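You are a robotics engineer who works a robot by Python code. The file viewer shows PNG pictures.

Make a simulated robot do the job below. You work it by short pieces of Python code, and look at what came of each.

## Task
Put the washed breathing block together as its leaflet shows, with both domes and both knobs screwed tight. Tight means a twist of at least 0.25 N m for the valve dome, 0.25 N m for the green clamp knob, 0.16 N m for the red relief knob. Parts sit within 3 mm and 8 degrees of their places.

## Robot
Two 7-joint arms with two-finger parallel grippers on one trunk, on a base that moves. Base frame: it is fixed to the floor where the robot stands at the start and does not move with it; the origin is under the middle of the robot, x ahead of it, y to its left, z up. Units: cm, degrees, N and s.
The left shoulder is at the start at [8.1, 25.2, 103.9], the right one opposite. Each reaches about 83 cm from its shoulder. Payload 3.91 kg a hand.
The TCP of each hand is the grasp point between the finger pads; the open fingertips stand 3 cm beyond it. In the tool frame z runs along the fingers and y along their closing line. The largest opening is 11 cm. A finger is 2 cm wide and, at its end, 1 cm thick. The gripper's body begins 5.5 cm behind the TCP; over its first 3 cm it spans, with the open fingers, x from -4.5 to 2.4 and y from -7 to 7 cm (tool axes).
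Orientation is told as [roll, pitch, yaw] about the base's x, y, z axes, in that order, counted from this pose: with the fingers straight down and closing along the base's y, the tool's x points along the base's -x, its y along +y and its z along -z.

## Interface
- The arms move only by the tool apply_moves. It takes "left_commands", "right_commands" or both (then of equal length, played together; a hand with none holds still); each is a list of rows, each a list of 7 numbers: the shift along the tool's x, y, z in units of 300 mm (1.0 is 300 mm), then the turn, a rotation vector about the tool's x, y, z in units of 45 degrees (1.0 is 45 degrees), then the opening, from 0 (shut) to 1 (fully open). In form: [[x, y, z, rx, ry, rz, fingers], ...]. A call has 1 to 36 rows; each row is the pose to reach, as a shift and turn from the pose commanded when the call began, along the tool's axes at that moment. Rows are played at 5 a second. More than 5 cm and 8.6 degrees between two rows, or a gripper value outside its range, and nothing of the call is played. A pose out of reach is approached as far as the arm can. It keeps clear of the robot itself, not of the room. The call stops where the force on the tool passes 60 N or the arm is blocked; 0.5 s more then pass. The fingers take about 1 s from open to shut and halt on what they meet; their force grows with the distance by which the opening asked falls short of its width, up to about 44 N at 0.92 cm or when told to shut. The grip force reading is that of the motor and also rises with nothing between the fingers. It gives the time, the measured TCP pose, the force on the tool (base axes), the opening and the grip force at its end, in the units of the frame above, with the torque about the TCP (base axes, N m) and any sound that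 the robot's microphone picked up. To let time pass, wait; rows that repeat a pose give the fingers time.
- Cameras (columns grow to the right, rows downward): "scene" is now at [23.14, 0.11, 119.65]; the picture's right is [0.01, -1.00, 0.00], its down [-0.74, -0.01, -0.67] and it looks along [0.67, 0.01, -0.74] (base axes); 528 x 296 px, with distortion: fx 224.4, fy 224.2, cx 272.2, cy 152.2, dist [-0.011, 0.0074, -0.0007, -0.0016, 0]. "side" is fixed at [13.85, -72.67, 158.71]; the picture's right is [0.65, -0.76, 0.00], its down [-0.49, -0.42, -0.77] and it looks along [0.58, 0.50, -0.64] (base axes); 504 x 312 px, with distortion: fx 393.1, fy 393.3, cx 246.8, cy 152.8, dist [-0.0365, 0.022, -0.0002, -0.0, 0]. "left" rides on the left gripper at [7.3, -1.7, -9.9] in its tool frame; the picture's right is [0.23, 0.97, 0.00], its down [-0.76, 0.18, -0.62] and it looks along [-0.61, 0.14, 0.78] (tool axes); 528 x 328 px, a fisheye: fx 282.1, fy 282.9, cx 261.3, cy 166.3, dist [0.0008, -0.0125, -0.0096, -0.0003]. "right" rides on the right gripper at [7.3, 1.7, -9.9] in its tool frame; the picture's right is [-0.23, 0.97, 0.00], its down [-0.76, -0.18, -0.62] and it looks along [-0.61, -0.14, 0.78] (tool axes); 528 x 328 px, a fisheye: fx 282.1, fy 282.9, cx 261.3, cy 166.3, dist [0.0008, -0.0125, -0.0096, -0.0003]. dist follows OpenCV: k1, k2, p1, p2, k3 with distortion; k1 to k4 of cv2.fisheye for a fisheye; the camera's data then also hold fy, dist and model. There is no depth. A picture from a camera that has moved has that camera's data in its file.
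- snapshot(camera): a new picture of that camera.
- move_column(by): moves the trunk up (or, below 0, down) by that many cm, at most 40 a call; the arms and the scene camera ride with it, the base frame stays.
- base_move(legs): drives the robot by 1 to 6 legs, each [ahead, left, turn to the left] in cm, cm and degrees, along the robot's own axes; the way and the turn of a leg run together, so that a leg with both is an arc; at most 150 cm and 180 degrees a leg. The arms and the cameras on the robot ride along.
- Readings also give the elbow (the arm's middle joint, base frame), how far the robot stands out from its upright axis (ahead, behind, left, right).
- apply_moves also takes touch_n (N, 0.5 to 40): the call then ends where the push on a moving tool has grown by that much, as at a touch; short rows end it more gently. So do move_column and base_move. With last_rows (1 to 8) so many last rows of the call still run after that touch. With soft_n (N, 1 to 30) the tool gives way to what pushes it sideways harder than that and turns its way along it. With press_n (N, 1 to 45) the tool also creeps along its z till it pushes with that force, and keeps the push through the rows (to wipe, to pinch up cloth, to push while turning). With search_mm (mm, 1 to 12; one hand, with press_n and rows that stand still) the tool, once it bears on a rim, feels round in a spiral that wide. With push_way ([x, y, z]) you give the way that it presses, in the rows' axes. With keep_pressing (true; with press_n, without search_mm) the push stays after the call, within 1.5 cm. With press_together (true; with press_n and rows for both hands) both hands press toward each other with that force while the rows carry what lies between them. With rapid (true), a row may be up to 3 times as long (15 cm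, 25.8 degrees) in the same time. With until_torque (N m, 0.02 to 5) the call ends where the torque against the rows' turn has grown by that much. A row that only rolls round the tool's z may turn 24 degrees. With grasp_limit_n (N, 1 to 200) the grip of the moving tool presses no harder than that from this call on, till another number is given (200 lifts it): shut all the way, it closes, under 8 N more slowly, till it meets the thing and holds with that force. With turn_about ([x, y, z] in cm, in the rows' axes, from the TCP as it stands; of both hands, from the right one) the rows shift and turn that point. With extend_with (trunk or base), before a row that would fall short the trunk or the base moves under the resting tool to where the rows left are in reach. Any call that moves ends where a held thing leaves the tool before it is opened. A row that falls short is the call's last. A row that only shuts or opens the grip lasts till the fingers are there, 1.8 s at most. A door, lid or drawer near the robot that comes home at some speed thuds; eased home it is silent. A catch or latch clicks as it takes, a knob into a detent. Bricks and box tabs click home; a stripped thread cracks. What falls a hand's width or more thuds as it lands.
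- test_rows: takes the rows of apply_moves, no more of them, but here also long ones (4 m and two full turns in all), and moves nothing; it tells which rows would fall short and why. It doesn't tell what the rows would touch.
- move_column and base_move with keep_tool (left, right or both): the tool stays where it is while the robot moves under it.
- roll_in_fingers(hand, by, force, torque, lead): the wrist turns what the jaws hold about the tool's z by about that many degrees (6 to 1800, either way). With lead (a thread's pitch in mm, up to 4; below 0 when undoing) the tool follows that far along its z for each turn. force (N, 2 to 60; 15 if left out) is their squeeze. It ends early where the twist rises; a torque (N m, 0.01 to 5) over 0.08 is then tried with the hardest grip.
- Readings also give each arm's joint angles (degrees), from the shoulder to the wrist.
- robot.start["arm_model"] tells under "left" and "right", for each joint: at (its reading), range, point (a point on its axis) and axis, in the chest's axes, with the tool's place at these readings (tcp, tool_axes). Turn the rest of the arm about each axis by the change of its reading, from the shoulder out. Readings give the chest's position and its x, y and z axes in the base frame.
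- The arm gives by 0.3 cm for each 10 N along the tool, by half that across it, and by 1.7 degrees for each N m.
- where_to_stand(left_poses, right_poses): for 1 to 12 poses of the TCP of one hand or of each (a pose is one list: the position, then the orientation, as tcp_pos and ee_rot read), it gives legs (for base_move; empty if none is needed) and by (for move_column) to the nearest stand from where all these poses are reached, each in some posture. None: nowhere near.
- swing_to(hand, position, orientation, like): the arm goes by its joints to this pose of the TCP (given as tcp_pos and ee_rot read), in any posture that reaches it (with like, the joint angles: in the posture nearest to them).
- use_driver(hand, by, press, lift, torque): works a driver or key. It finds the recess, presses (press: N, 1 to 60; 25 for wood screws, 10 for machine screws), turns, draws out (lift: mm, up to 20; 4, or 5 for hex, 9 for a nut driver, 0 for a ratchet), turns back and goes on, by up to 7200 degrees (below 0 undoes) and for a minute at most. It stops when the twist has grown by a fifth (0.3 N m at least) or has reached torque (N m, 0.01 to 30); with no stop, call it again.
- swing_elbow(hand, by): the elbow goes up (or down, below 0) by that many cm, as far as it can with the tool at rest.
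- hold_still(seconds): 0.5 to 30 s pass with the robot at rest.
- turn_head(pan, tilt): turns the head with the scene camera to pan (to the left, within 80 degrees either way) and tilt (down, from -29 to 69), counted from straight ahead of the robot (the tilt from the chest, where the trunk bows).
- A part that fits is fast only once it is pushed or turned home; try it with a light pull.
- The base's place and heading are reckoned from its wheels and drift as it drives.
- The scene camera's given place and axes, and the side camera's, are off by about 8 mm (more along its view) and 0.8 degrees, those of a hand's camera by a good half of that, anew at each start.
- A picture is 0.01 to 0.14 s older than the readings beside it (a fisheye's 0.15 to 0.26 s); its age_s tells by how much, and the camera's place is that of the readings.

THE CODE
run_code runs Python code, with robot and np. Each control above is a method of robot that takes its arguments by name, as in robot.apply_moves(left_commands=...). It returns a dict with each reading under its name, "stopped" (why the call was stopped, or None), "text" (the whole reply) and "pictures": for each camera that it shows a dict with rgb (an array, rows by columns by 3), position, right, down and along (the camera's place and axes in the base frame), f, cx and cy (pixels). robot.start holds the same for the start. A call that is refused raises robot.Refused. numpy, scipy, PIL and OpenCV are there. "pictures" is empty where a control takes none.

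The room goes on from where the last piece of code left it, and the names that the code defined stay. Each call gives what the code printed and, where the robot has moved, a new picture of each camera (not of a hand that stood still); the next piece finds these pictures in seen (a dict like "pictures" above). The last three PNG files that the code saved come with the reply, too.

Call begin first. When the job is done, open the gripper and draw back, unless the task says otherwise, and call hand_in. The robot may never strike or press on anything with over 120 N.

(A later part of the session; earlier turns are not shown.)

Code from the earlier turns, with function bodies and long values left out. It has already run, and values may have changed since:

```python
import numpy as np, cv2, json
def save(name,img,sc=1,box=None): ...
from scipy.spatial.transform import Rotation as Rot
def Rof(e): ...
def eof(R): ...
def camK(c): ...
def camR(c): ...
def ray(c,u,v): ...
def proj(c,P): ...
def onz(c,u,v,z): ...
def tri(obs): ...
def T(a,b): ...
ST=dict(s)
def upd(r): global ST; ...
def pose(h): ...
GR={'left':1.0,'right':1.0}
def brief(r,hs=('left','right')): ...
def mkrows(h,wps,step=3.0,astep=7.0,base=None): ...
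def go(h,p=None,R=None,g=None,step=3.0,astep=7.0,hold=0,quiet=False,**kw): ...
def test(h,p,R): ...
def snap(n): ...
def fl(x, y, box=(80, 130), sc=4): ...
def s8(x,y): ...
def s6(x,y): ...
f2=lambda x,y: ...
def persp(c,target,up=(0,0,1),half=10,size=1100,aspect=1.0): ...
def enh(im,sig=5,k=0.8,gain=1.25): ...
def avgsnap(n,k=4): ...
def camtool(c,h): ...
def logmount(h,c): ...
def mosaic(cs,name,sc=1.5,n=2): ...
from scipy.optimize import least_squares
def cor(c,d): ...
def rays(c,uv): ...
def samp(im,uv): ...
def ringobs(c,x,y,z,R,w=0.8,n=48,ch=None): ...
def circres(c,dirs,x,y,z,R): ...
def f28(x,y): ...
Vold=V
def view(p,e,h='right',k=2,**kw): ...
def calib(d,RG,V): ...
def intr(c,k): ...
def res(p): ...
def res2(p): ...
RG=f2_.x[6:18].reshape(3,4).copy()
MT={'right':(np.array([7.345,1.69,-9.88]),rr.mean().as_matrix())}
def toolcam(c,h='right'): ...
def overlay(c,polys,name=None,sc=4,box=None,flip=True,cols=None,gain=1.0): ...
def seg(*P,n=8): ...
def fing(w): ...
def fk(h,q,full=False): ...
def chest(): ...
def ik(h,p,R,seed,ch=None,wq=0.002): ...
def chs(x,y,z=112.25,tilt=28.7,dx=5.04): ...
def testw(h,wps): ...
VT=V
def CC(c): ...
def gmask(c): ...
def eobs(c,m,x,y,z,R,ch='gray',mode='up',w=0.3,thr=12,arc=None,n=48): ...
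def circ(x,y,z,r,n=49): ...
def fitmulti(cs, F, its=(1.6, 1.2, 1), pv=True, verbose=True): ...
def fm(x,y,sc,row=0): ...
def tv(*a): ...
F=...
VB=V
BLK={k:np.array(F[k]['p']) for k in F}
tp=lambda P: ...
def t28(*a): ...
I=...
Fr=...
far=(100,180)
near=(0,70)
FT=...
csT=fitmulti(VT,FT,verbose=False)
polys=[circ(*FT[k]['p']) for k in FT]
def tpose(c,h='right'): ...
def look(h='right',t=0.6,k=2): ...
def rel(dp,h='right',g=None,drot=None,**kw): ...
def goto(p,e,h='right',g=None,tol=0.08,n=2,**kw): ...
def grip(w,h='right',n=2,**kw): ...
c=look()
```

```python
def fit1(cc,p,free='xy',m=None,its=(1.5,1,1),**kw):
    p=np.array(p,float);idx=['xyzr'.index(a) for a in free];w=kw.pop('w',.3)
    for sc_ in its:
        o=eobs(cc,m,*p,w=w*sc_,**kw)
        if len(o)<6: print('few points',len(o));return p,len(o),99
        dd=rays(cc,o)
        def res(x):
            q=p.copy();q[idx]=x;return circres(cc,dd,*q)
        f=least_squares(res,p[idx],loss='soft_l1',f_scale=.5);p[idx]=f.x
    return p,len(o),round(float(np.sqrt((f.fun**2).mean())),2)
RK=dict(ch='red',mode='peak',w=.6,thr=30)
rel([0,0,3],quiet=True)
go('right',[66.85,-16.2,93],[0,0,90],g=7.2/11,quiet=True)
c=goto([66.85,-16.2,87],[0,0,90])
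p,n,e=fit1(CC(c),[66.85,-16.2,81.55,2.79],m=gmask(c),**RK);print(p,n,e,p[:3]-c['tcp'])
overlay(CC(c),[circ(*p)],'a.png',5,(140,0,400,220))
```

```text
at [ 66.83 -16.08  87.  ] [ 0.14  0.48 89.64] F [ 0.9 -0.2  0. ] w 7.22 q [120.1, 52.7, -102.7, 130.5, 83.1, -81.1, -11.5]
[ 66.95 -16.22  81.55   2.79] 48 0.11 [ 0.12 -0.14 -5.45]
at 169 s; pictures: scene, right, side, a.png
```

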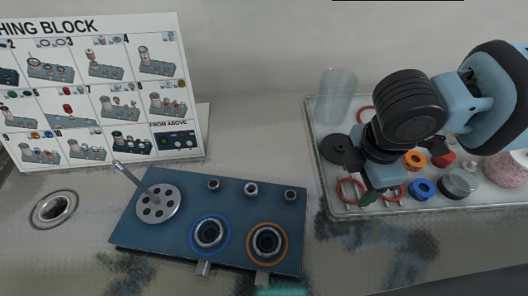

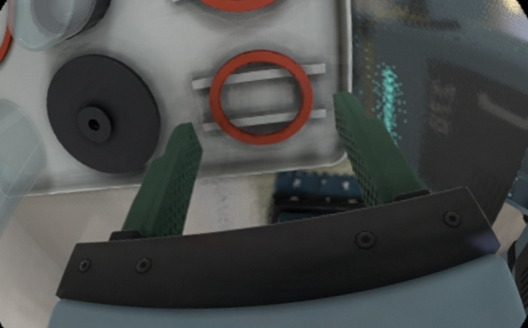

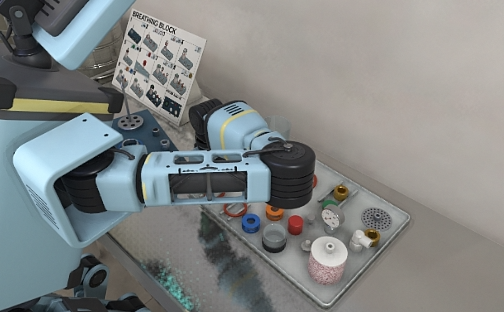

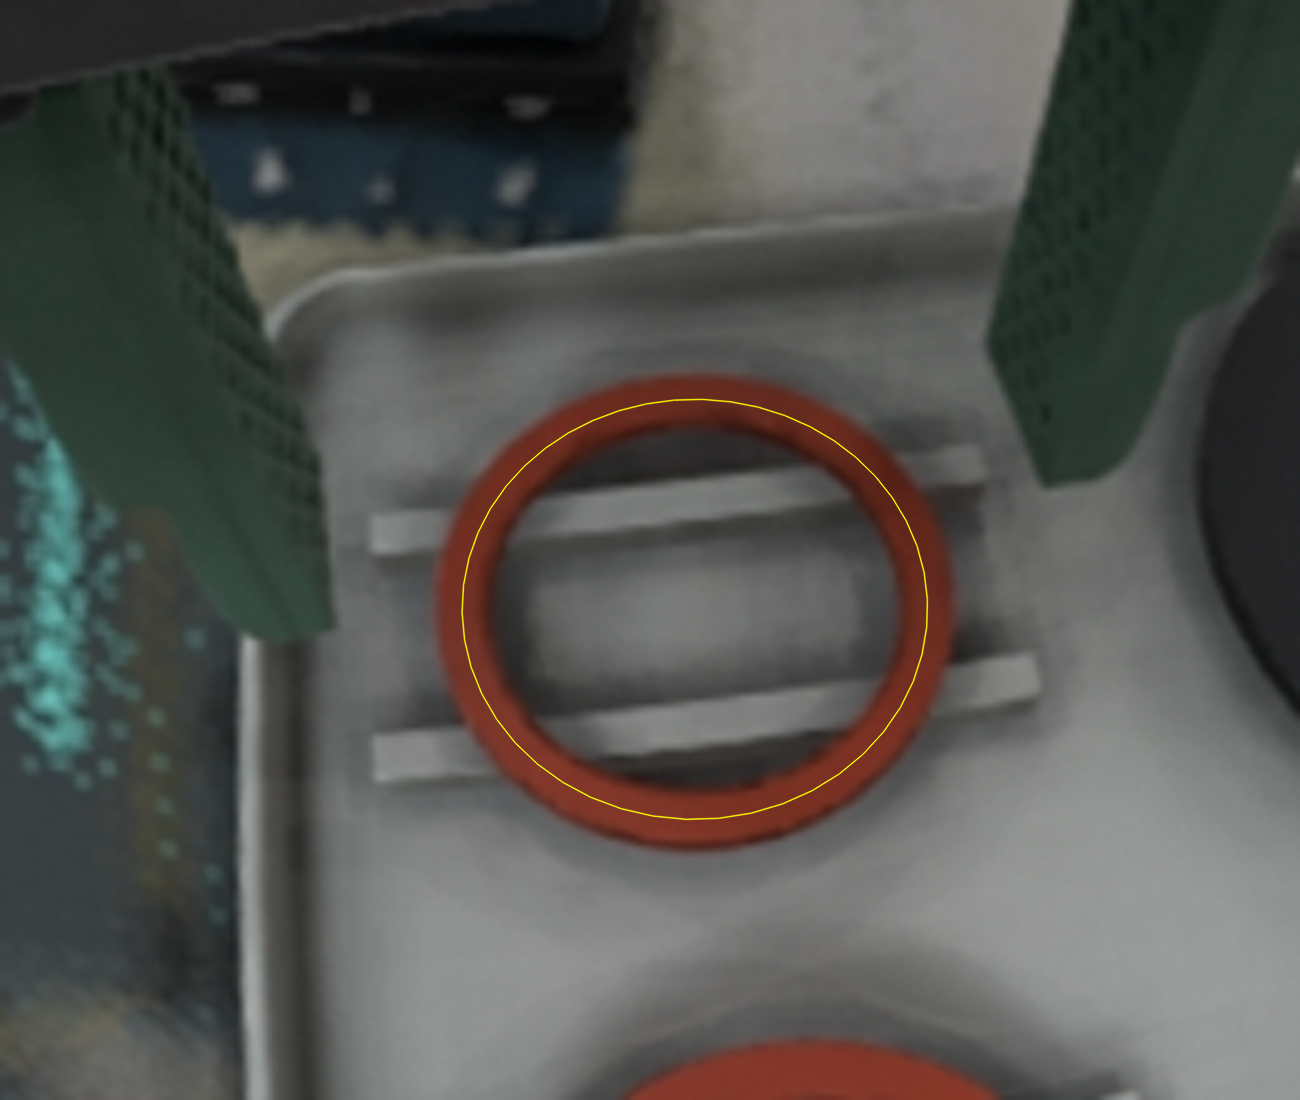

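```python
r=go('right',[p[0],p[1],84.3],[0,0,87],step=0.5,touch_n=3)
c=look();q,n,e=fit1(CC(c),p,m=gmask(c),**RK);print(c['tcp'],eof(c['R']),q,n,e,q[:3]-c['tcp'])
```

```text
right pos [66.9, -16.38, 84.4] rot [0.1, -0.4, 87.5] F [-0.3, 0.1, 0.0] T [0.01, 0.02, -0.04] w 7.22 gf 0.1 q [116.5, 53.1, -104.0, 129.4, 79.0, -78.3, -10.0]
t 170.2 stopped None ["right joints allow a turn about the tool's z of: [180.0, -160.0]"]
[ 66.81 -16.28  84.33] [ 0.08 -0.45 87.5 ] [ 66.86 -16.21  81.55   2.79] 48 0.26 [ 0.06  0.07 -2.78]
at 171 s; pictures: scene, right, side
```

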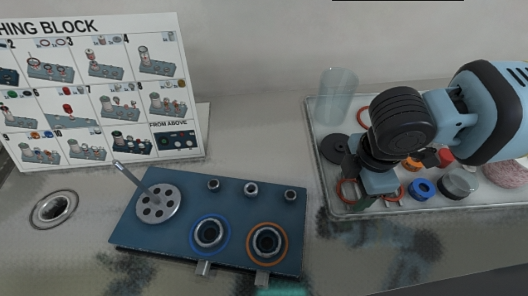

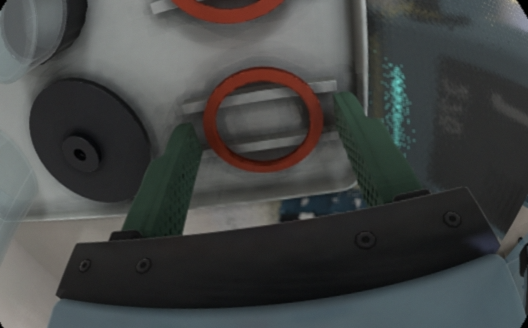

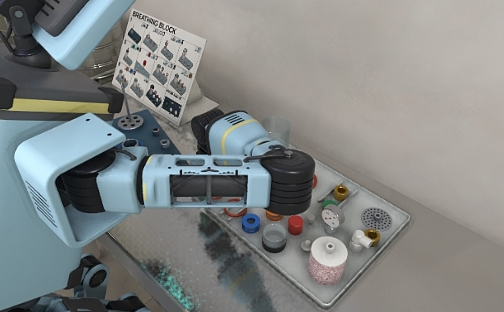

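```python
r=grip(0,grasp_limit_n=5)
r=rel([0,0,3],step=1)
c=look();tc=toolcam(c)
def ringfit(cc,p0,R,m=None,w=.6):
    # full pose of a ring of known radius: centre and two tilts
    x=np.r_[p0,0,0.]
    def loc(x):
        Q=Rot.from_rotvec(np.radians([x[3],x[4],0])).as_matrix();o=dict(cc);o['position']=Q.T@(np.array(cc['position'])-x[:3]);o['right'],o['down'],o['along']=(Q.T@camR(cc)).T;return o
    for sc_ in (1.6,1.2,1):
        o=eobs(loc(x),m,0,0,0,R,ch='red',mode='peak',w=w*sc_,thr=25);dd=rays(cc,o)
        f=least_squares(lambda x:circres(loc(x),dd,0,0,0,R),x,loss='soft_l1',f_scale=.5);x=f.x
    Q=Rot.from_rotvec(np.radians([x[3],x[4],0])).as_matrix()
    return x,len(o),round(float(f.fun.std()),2),circ(0,0,0,R)@Q.T+x[:3]
x,n,e,pl=ringfit(tc,[0,0,2.75],2.79,gmask(c));print(x,n,e)
overlay(tc,[pl],'a.png',5,(160,30,380,220),gain=1.4)
```

```text
right pos [66.91, -16.37, 84.43] rot [0.0, -0.5, 87.5] F [0.1, 0.4, -0.2] T [0.0, 0.01, 0.0] w 6.13 gf 5.9 q [116.5, 53.1, -104.0, 129.4, 79.0, -78.3, -10.0]
t 171.9 stopped None ["right joints allow a turn about the tool's z of: [180.0, -160.0]"]
right pos [66.99, -16.18, 87.29] rot [0.0, -0.5, 87.5] F [0.4, 0.2, -0.2] T [-0.05, -0.02, 0.0] w 6.13 gf 6.1 q [121.0, 53.4, -103.0, 130.4, 83.9, -80.2, -10.1]
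t 172.9 stopped None ["right joints allow a turn about the tool's z of: [180.0, -160.0]"]
[-0.05  0.02  2.84 -0.26 -0.54] 38 0.13
at 174 s; pictures: scene, right, side, a.png
```

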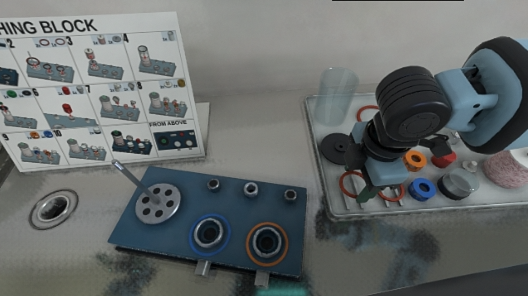

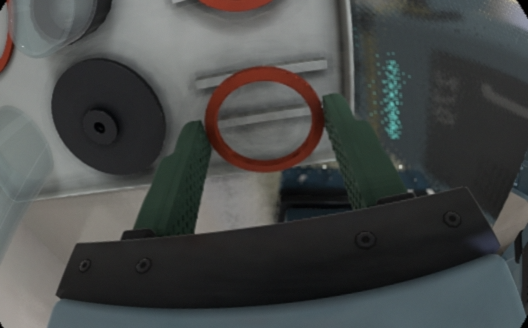

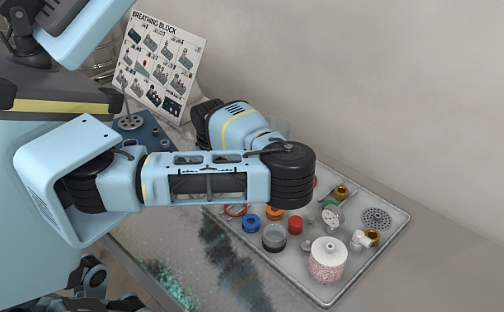

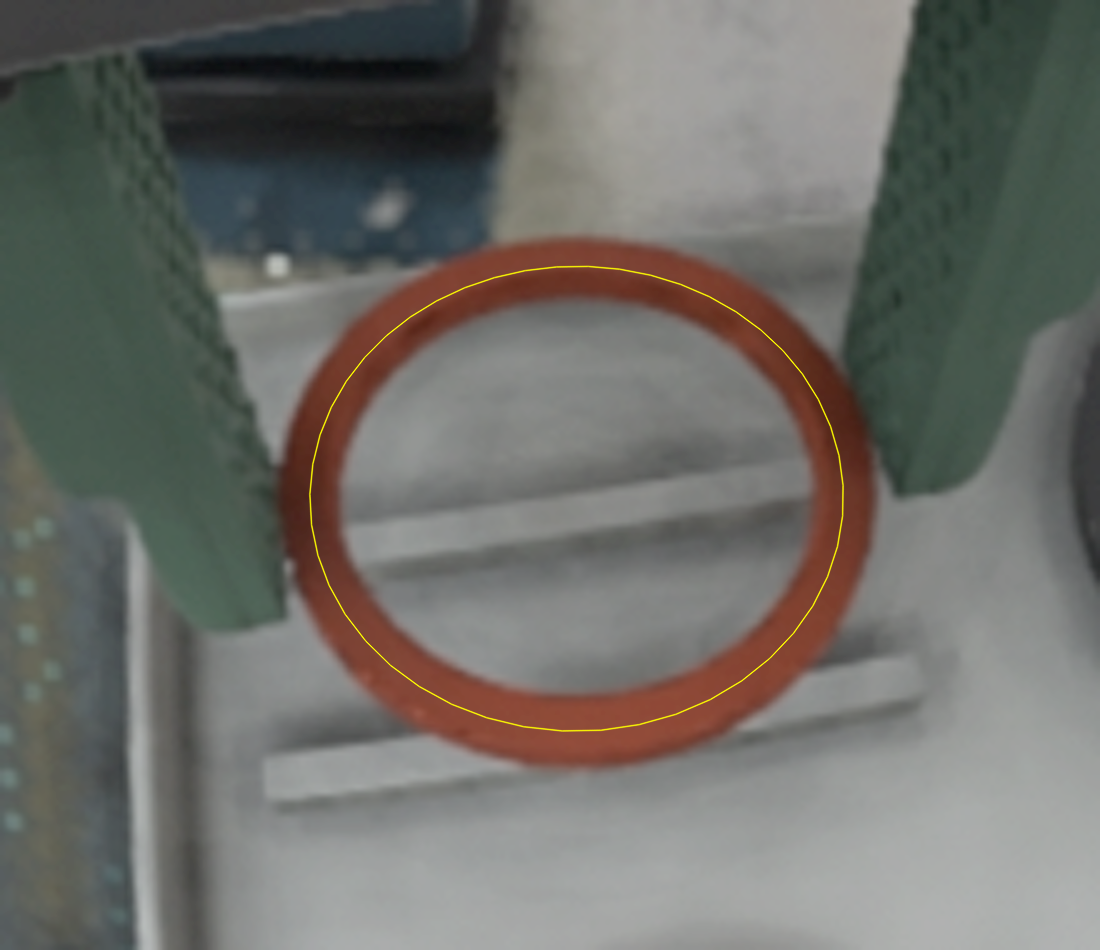

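```python
FB={k:{a:b for a,b in F[k].items() if a!='p'} for k in F}
def redmask(c,thr=22):
    im=c['rgb'].astype(float);m=((im[...,0]-im[...,1]>thr)&(im[...,1]<im[...,0]*0.5)&(im[...,1]-im[...,2]<0.33*(im[...,0]-im[...,2]))).astype(np.uint8)
    return cv2.dilate(m,np.ones((5,5),np.uint8))
def blockfit(c,keys=('O','B','Oin','Bin','p1','p2','p3','plate'),m=None,free=2,show=None,box=(130,0,400,220),extra=(),sc=5):
    cc=CC(c);mm=gmask(c) if m is None else np.maximum(gmask(c),m);x=np.zeros(3)
    for sc_ in (1.6,1.2,1):
        O=[]
        for k in keys:
            kw=dict(FB[k]);kw['w']=kw.get('w',.3)*sc_;o=eobs(cc,mm,*(BLK[k]+np.r_[x,0]),**kw)
            if len(o)>=6: O.append((k,rays(cc,o)))
        def res(v):
            v=np.r_[v,np.zeros(3-len(v))];return np.concatenate([circres(cc,o,*(BLK[k]+np.r_[v,0])) for k,o in O])
        f=least_squares(res,x[:free],loss='soft_l1',f_scale=.4);x[:free]=f.x
    print('block shift',np.round(x,3).tolist(),[(k,len(o)) for k,o in O],round(float(f.fun.std()),2))
    if show: overlay(cc,[circ(*(BLK[k]+np.r_[x,0])) for k in keys]+list(extra),show,sc,box,gain=1.6)
    return x
HP=x[:3].copy()
rel([0,0,5],quiet=True)
go('right',[61.5,13.3,92.5],[0,0,80],quiet=True)
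c=goto([61.52,13.27,90.0],[0,0,80])
sh=blockfit(c,m=redmask(c),show='a.png')
x,n,e,pl=ringfit(toolcam(c),HP,2.79,gmask(c));print(x,n,e);print('err',(BLK['B'][:3]+sh)-(c['tcp']+c['R']@x[:3]))
```

```text
at [61.51 13.26 90.13] [ 0.32 -0.25 80.34] F [-0.7  0.6  0.4] w 6.13 q [121.5, -0.9, -96.6, 107.8, 90.9, -82.4, 28.2]
block shift [0.083, -0.008, 0.0] [('B', 21), ('Bin', 29), ('p1', 48), ('p2', 48), ('plate', 9)] 0.87
[-0.09  0.01  2.87 -0.73 -1.44] 38 0.18
err [ 0.11 -0.1  -2.42]
at 181 s; pictures: scene, right, side, a.png
```

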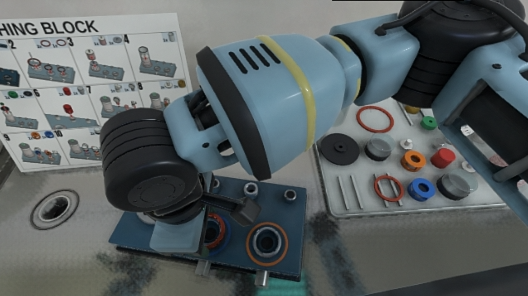

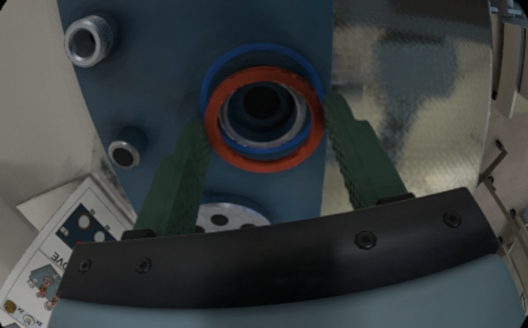

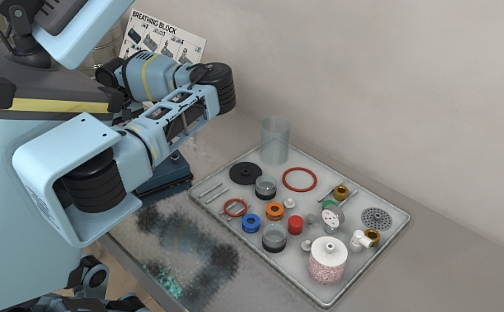

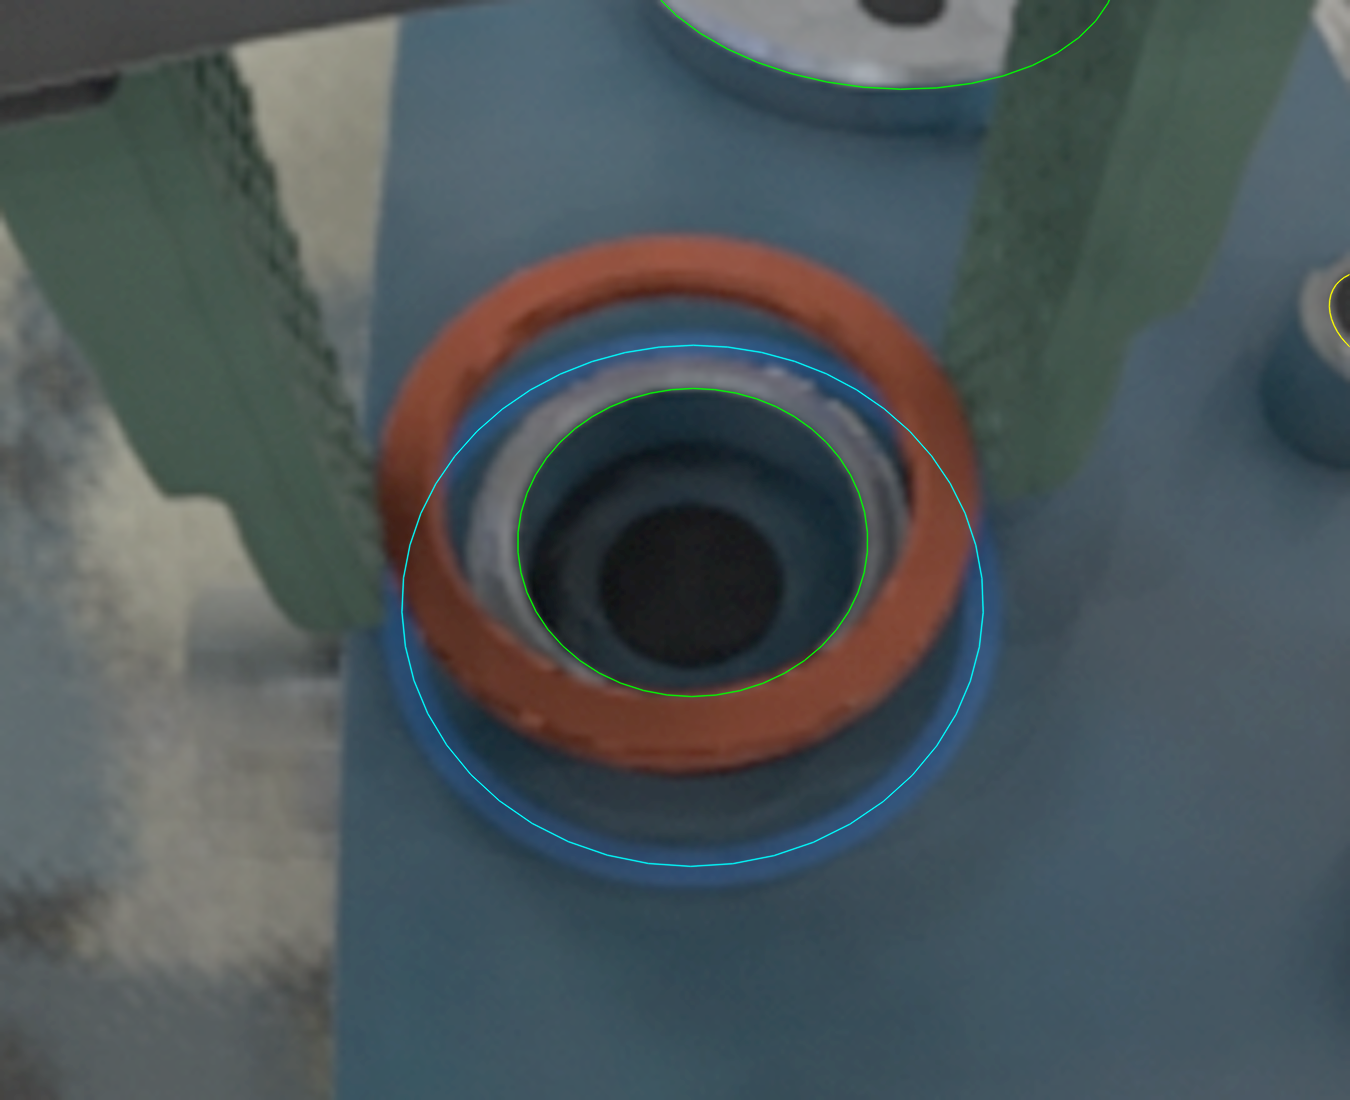

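```python
rel([0.1,-0.08,-0.75],step=.25,quiet=True)
c=look();sh=blockfit(c,keys=('B','Bin','p1','p2'),m=redmask(c),show='a.png')
x,n,e,pl=ringfit(toolcam(c),HP,2.79,gmask(c));print(x,n,e);err=(BLK['B'][:3]+sh)-(c['tcp']+c['R']@x[:3]);print('err',err)
```

```text
block shift [0.005, 0.048, 0.0] [('B', 16), ('Bin', 31), ('p1', 48), ('p2', 48)] 0.86
[-0.07  0.01  2.81 -0.97  4.22] 37 0.15
err [ 0.   -0.18 -1.49]
at 183 s; pictures: scene, right, side, a.png
```

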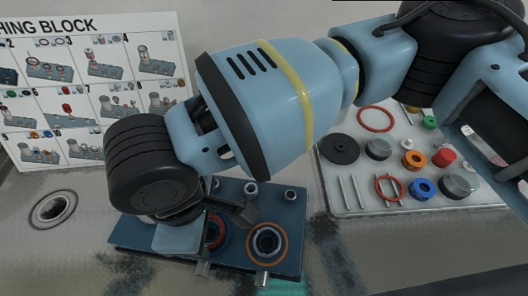

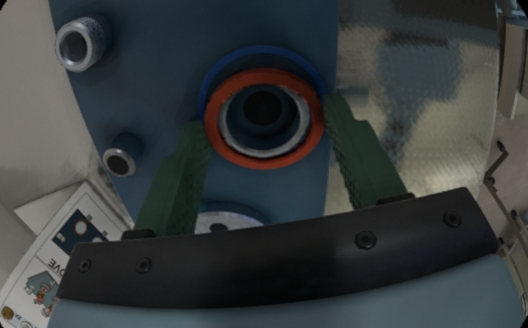

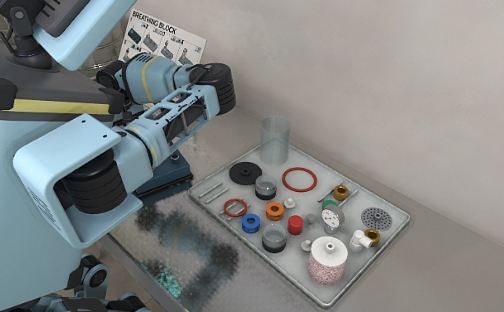

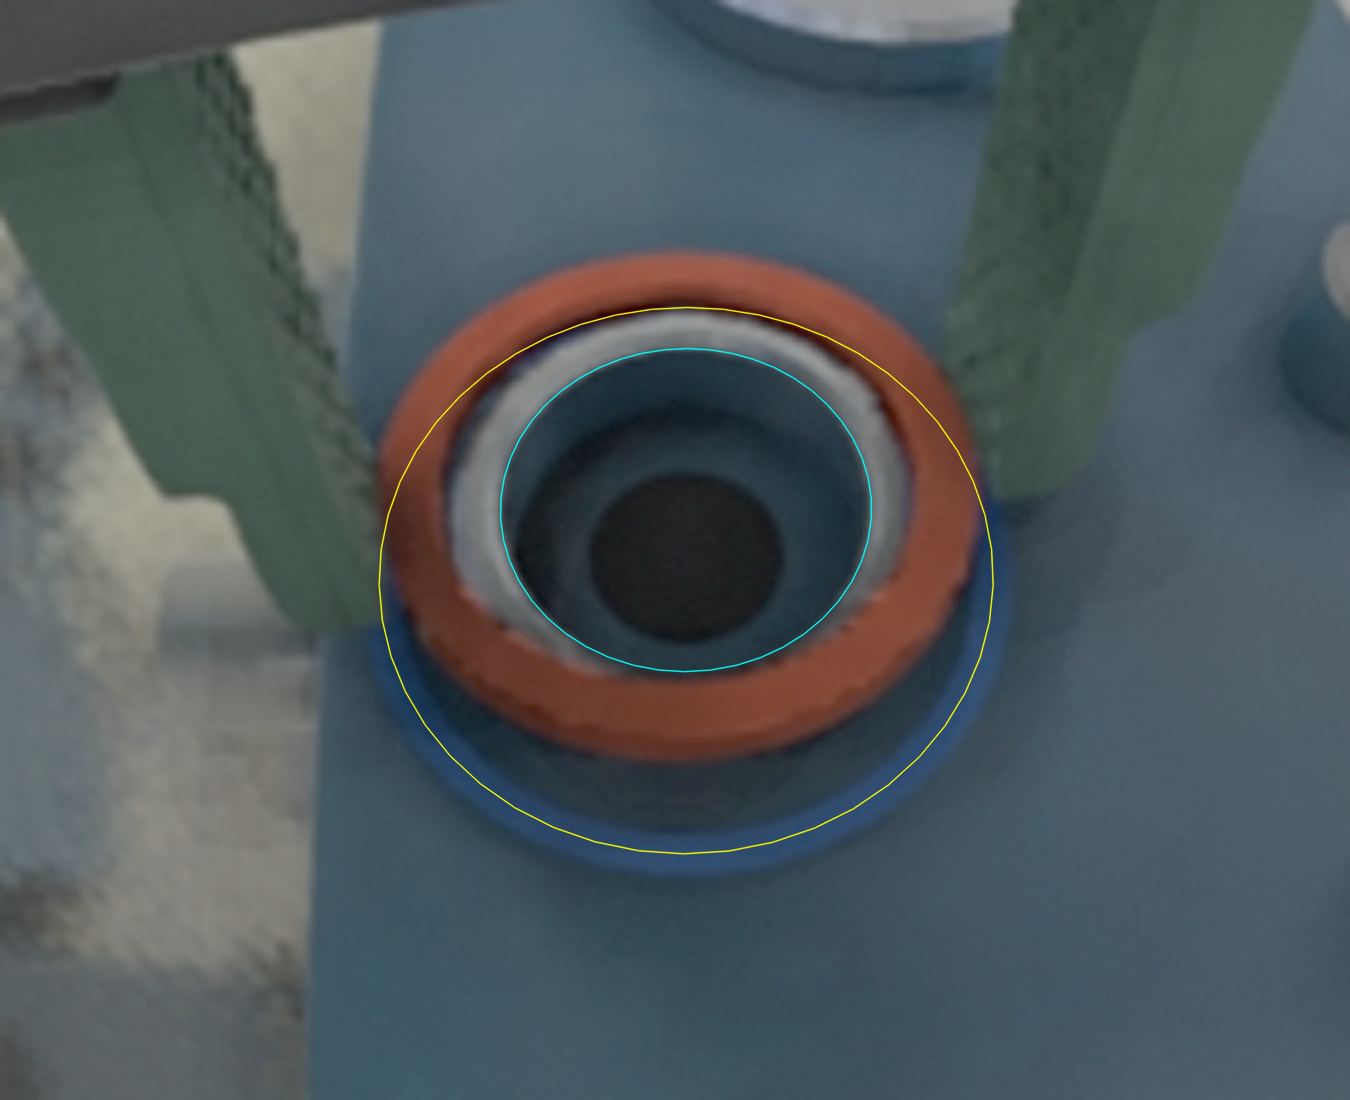

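```python
rel([0,-0.18,0],hold=1,quiet=True)
c=look();sh=blockfit(c,keys=('B','Bin','p1','p2'),m=redmask(c))
x,n,e,pl=ringfit(toolcam(c),x[:3],2.79,gmask(c));print(x,n,e);err=(BLK['B'][:3]+sh)-(c['tcp']+c['R']@x[:3]);print('err',err,c['tcp'])
if np.hypot(*err[:2])<0.12:
    r=rel([err[0],err[1],err[2]+0.3],step=.08,touch_n=2)
    c=look();sh=blockfit(c,keys=('B','Bin','p1','p2'),m=redmask(c),show='a.png')
    x,n,e,pl=ringfit(toolcam(c),x[:3],2.79,gmask(c));print(x,n,e);err=(BLK['B'][:3]+sh)-(c['tcp']+c['R']@x[:3]);print('err',err,c['tcp'],c['F'])
```

```text
block shift [0.0, -0.041, 0.0] [('B', 13), ('Bin', 33), ('p1', 48), ('p2', 48)] 0.78
[-0.08  0.01  2.81 -0.88  4.29] 37 0.16
err [ 0.02 -0.06 -1.51] [61.52 13.19 89.17]
right pos [61.74, 13.17, 88.61] rot [0.3, -0.2, 80.3] F [-0.7, 0.4, -1.2] T [0.0, -0.01, 0.03] w 6.13 gf 6.1 q [121.5, -0.9, -98.4, 107.7, 90.2, -80.8, 28.1]
t 186.9 stopped stopped in row 10 (right hand): the force on the tool changed by as much as was asked; the commanded pose now lies on the row's line, as far along as the tool got ["right joints allow a turn about the tool's z of: [140.0, -200.0]", "stopped in row 10 (right hand): the force on the tool changed by as much as was asked; the commanded pose now lies on the row's line, as far along as the tool got"]
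block shift [0.053, -0.126, 0.0] [('B', 14), ('Bin', 38), ('p1', 48), ('p2', 48)] 0.98
[-0.08  0.03  2.69 -0.82  7.41] 35 0.13
err [-0.06  0.01 -1.15] [61.66 13.04 88.68] [-2.9  0.1 -1. ]
at 188 s; pictures: scene, right, side, a.png
```

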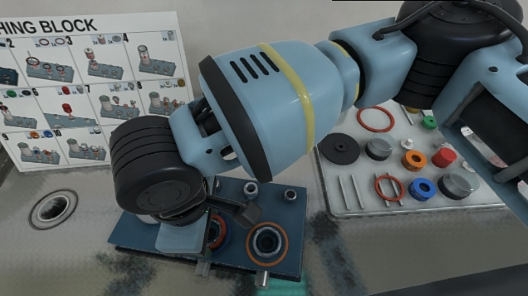

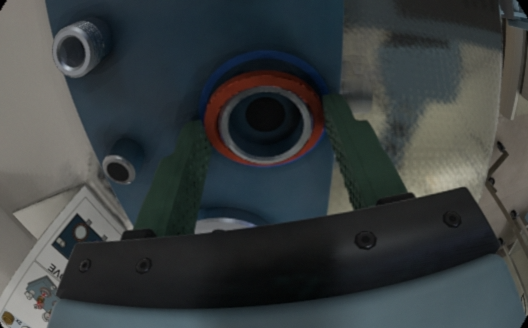

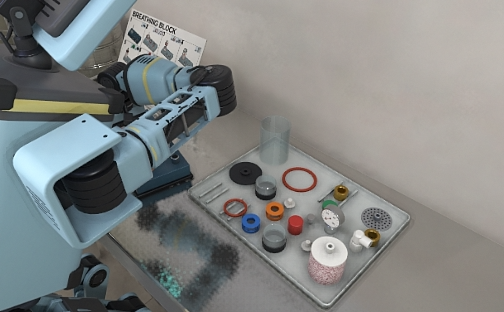

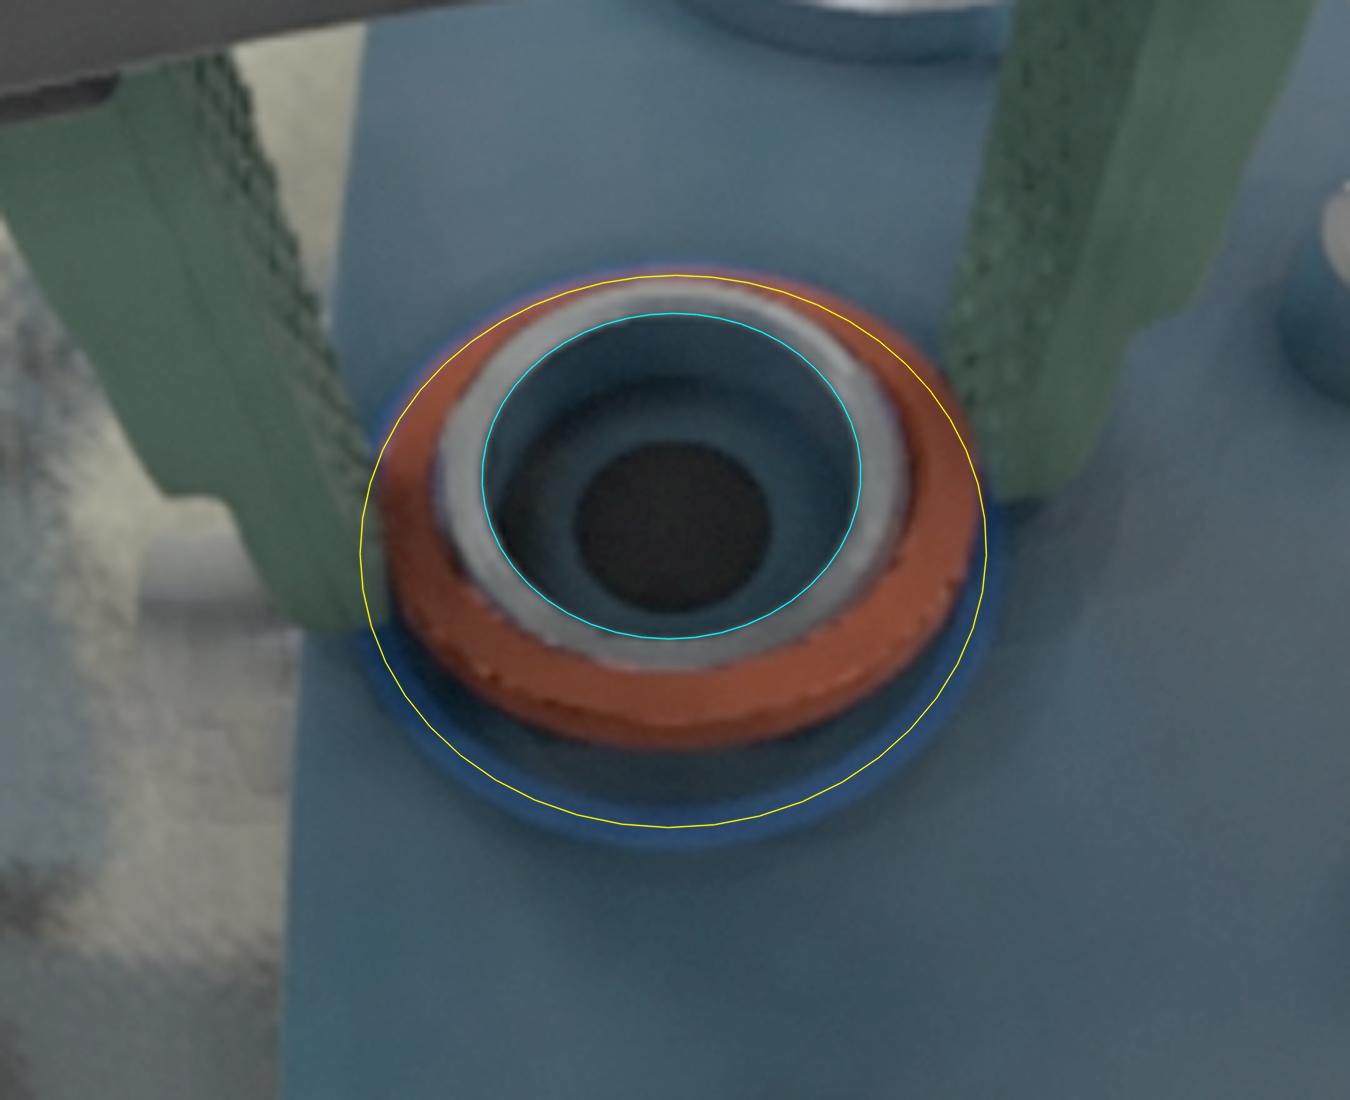

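```python
r=rel([-0.12,0,0],hold=2)
r=rel([0,0,-0.8],step=.08,touch_n=5)
c=look();sh=blockfit(c,keys=('B','Bin','p1','p2'),m=redmask(c),show='a.png')
x,n,e,pl=ringfit(toolcam(c),x[:3],2.79,gmask(c));print(x,n,e);err=(BLK['B'][:3]+sh)-(c['tcp']+c['R']@x[:3]);print('err',err,c['tcp'],c['F'])
```

```text
right pos [61.64, 13.07, 88.64] rot [0.3, -0.2, 80.3] F [0.5, -0.4, 0.6] T [0.01, 0.0, -0.05] w 6.13 gf 6.7 q [121.5, -1.0, -98.4, 107.8, 90.2, -80.8, 28.3]
t 188.2 stopped None ["right joints allow a turn about the tool's z of: [140.0, -200.0]"]
right pos [61.6, 13.11, 88.07] rot [0.2, -0.2, 80.3] F [2.5, 0.4, 2.2] T [-0.02, -0.15, 0.01] w 6.13 gf 6.6 q [120.9, -1.1, -99.1, 107.9, 89.2, -80.4, 28.6]
t 190.5 stopped None ["right joints allow a turn about the tool's z of: [140.0, -200.0]"]
block shift [0.063, 0.014, 0.0] [('B', 13), ('Bin', 48), ('p1', 48), ('p2', 48)] 0.99
[ 0.07  0.02  2.39  0.75 -4.05] 24 0.18
err [ 0.12  0.2  -0.78] [61.51 13.13 88.01] [ 1.5 -0.1  2.5]
at 191 s; pictures: scene, right, side, a.png
```

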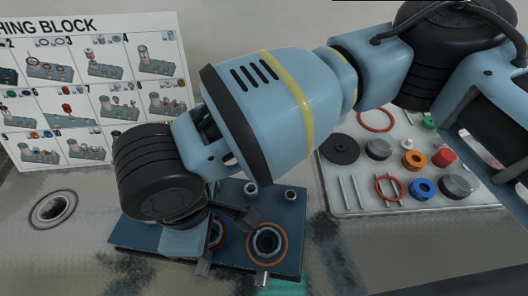

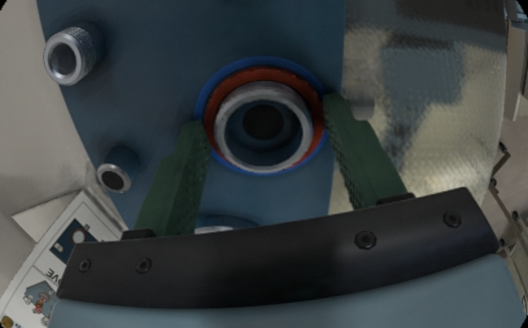

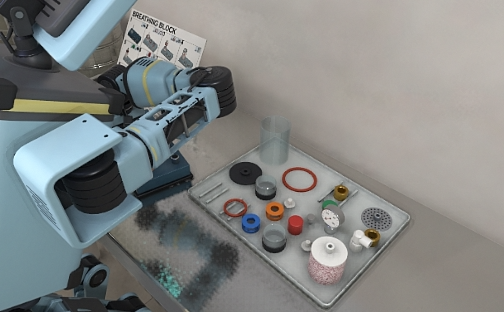

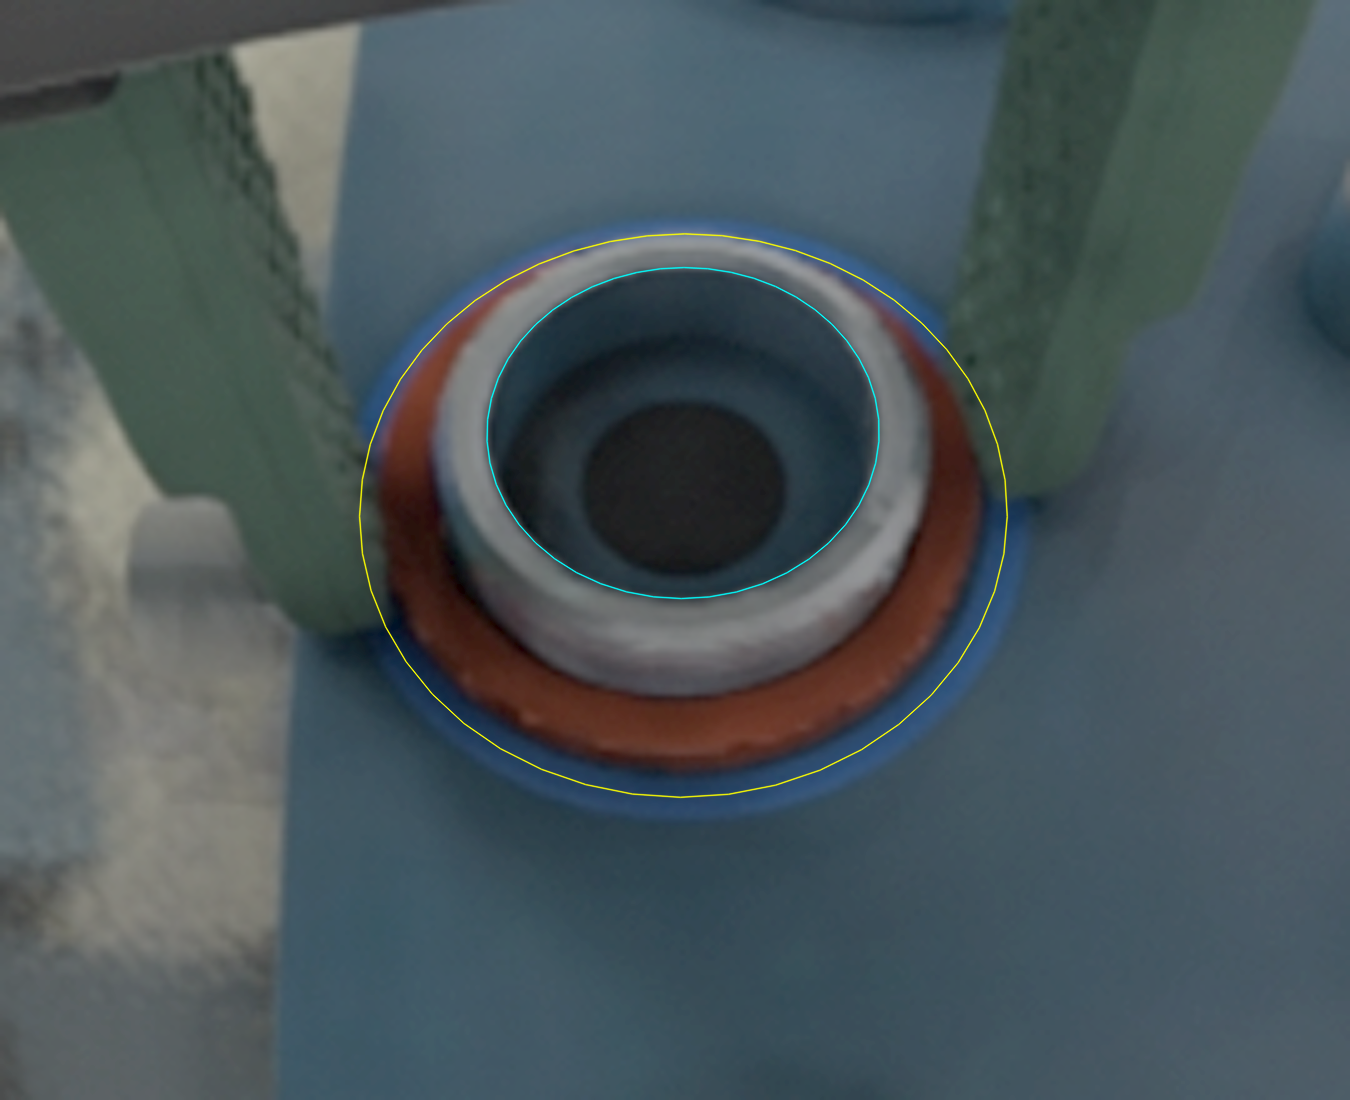

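```python
grip(7.2);rel([0,0,5],step=1.5,quiet=True)
c1=goto([62.2,17,94.5],[0,0,80]) if False else look()
c2=goto([61,11,95],[0,12,80])
for c,nm in((c1,'a.png'),(c2,'b.png')):
    sh=blockfit(c,keys=('B','Bin','O','p1','p2'),m=redmask(c))
    P=BLK['B'][:3]+sh
    overlay(CC(c),[circ(P[0],P[1],85.15,3.12)],nm,7,(180,0,360,160),gain=1.6)
    print(fit1(CC(c),[P[0],P[1],85.15,3.12],'xyz',m=gmask(c),ch='red',mode='down',thr=20,w=.25,arc=(0,120)),P)
```

```text
right pos [61.31, 13.21, 87.96] rot [0.1, -0.2, 80.3] F [0.1, 0.5, -0.2] T [-0.03, -0.01, 0.01] w 7.25 gf 0.0 q [120.9, -1.2, -99.2, 108.1, 89.0, -80.3, 29.0]
t 191.9 stopped None ["right joints allow a turn about the tool's z of: [140.0, -200.0]"]
at [61.03 11.   95.01] [ 0.05 12.1  80.11] F [-1.3  1.1 -0.4] w 7.25 q [128.8, -3.6, -93.7, 104.4, 104.0, -94.1, 26.9]
block shift [0.018, -0.03, 0.0] [('B', 7), ('Bin', 48), ('p1', 48), ('p2', 48)] 0.7
(array([61.42, 13.06, 85.49,  3.12]), 32, 0.18) [61.54 13.24 84.84]
block shift [0.068, -0.049, 0.0] [('Bin', 40), ('O', 23), ('p2', 48)] 0.5
(array([61.52, 13.08, 85.41,  3.12]), 32, 0.1) [61.59 13.22 84.84]
at 196 s; pictures: scene, right, side, a.png, b.png
```

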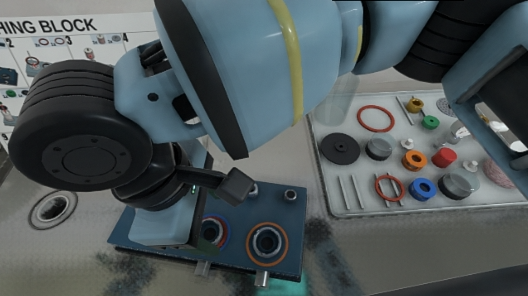

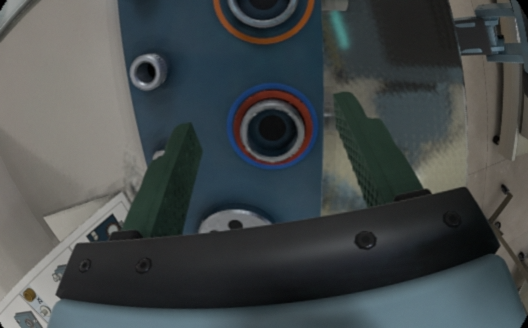

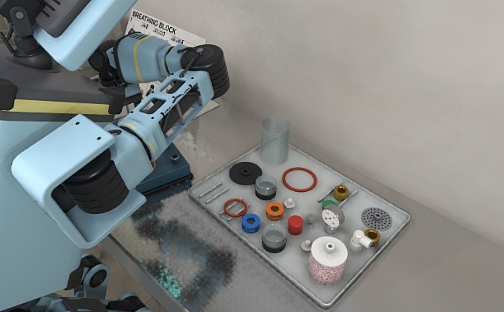

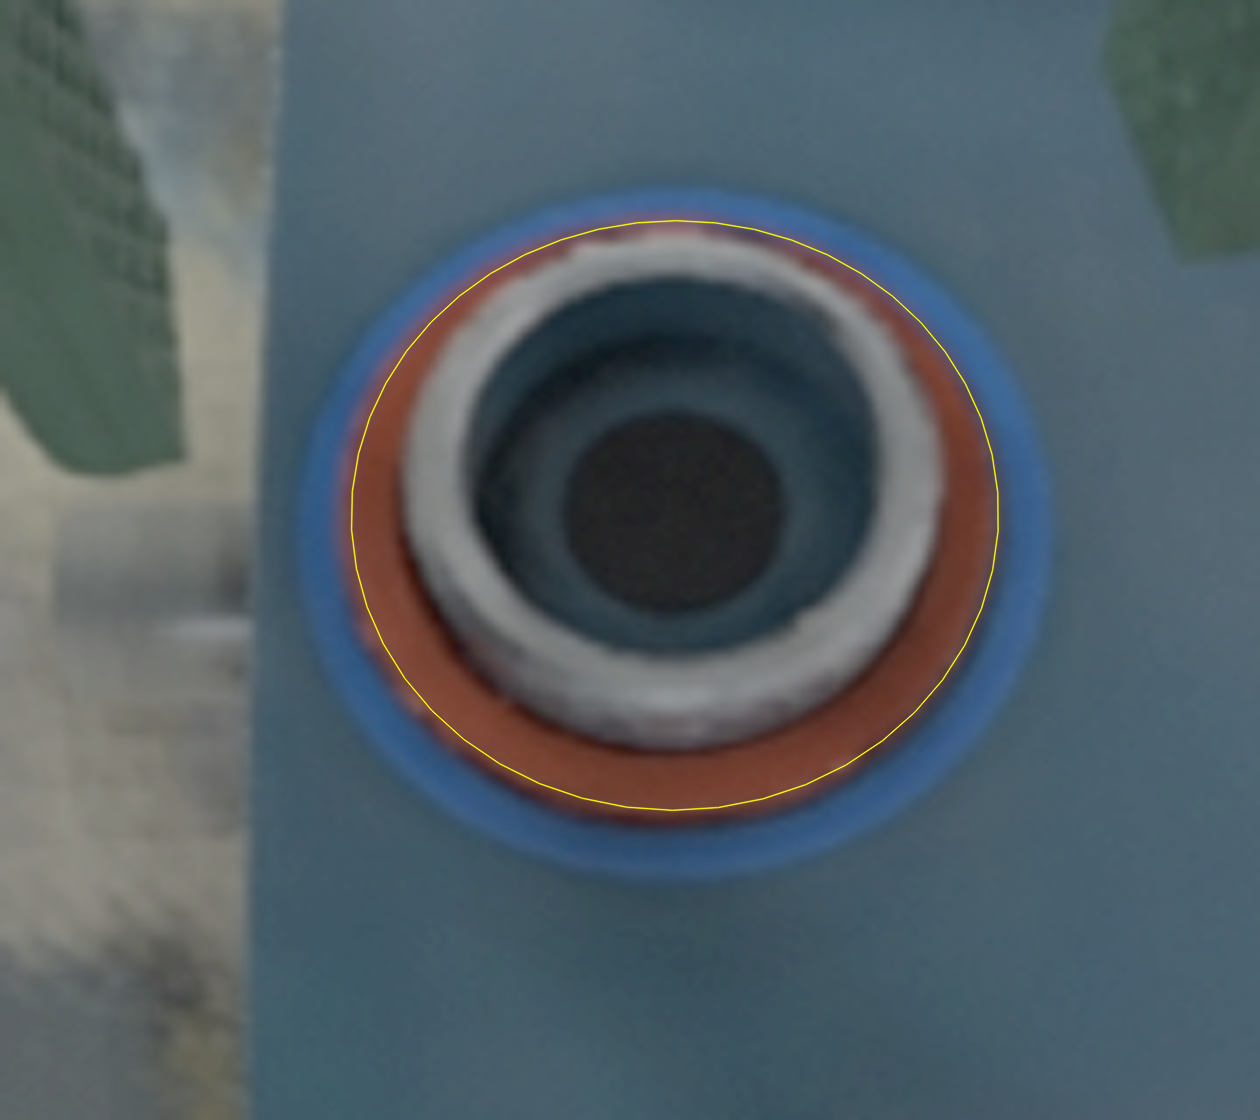

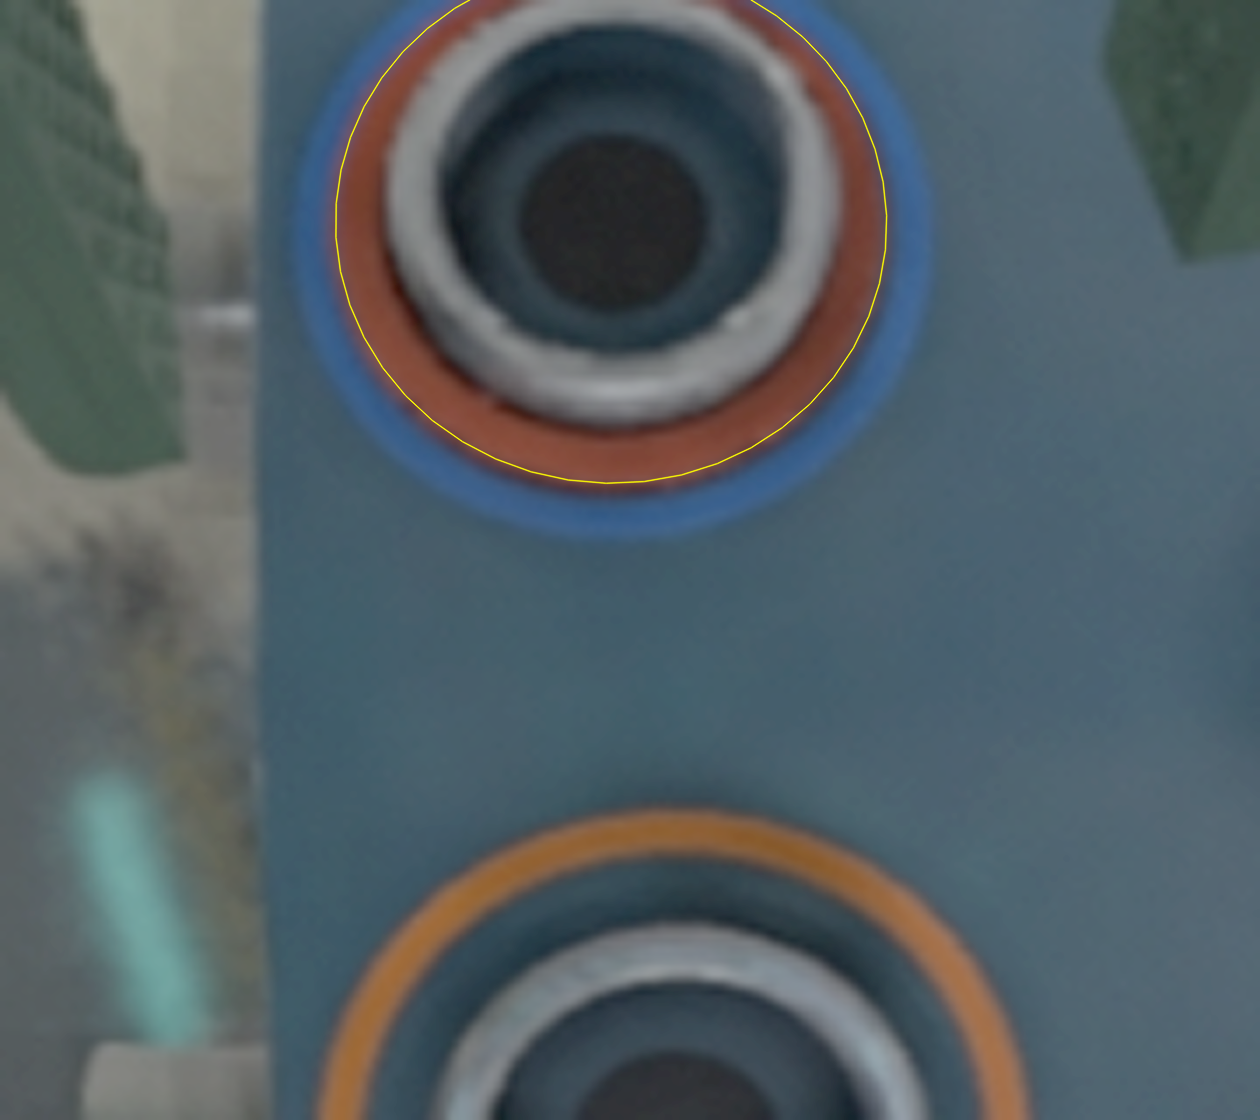

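```python
go('right',[62,2,96],[0,0,85],quiet=True)
go('right',[66.08,-24.7,93],[0,0,87],g=7.2/11,quiet=True)
c=goto([66.08,-24.7,86.5],[0,0,87])
p,n,e=fit1(CC(c),[66.08,-24.7,81.55,2.79],m=gmask(c),**RK);print(p,n,e,p[:3]-c['tcp'])
r=go('right',[p[0],p[1],84.3],None,step=0.5,touch_n=3,quiet=True)
c=look();q,n,e=fit1(CC(c),p,m=gmask(c),**RK);d_=q[:3]-c['tcp'];print(c['tcp'],eof(c['R']),q,n,e,d_,r['stopped'])
assert np.hypot(*d_[:2])<.3 and abs(d_[2]+2.75)<.13
r=grip(0,grasp_limit_n=5)
r=rel([0,0,3],step=1,quiet=True)
c=look();x,n,e,pl=ringfit(toolcam(c),[0,0,2.75],2.79,gmask(c));print(x,n,e)
```

```text
at [ 65.99 -24.64  86.46] [-0.14 -0.14 87.03] F [ 0.2 -0.9  0.6] w 7.25 q [116.5, 69.5, -99.9, 132.2, 81.2, -81.5, -23.8]
[ 66.18 -24.7   81.55   2.79] 48 0.16 [ 0.19 -0.06 -4.91]
[ 66.17 -24.58  84.39] [-0.11 -0.06 87.01] [ 66.1  -24.6   81.55   2.79] 48 0.17 [-0.07 -0.02 -2.84] None
right pos [66.28, -24.64, 84.33] rot [-0.1, -0.1, 86.6] F [-0.5, -0.6, 0.8] T [0.0, 0.02, 0.03] w 6.14 gf 5.3 q [113.8, 68.8, -100.9, 130.7, 78.3, -79.4, -23.5]
t 208.0 stopped None ["right joints allow a turn about the tool's z of: [190.0, -150.0]"]
[ 0.02 -0.    2.9   0.4  -1.34] 37 0.13
at 210 s; pictures: scene, right, side
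```

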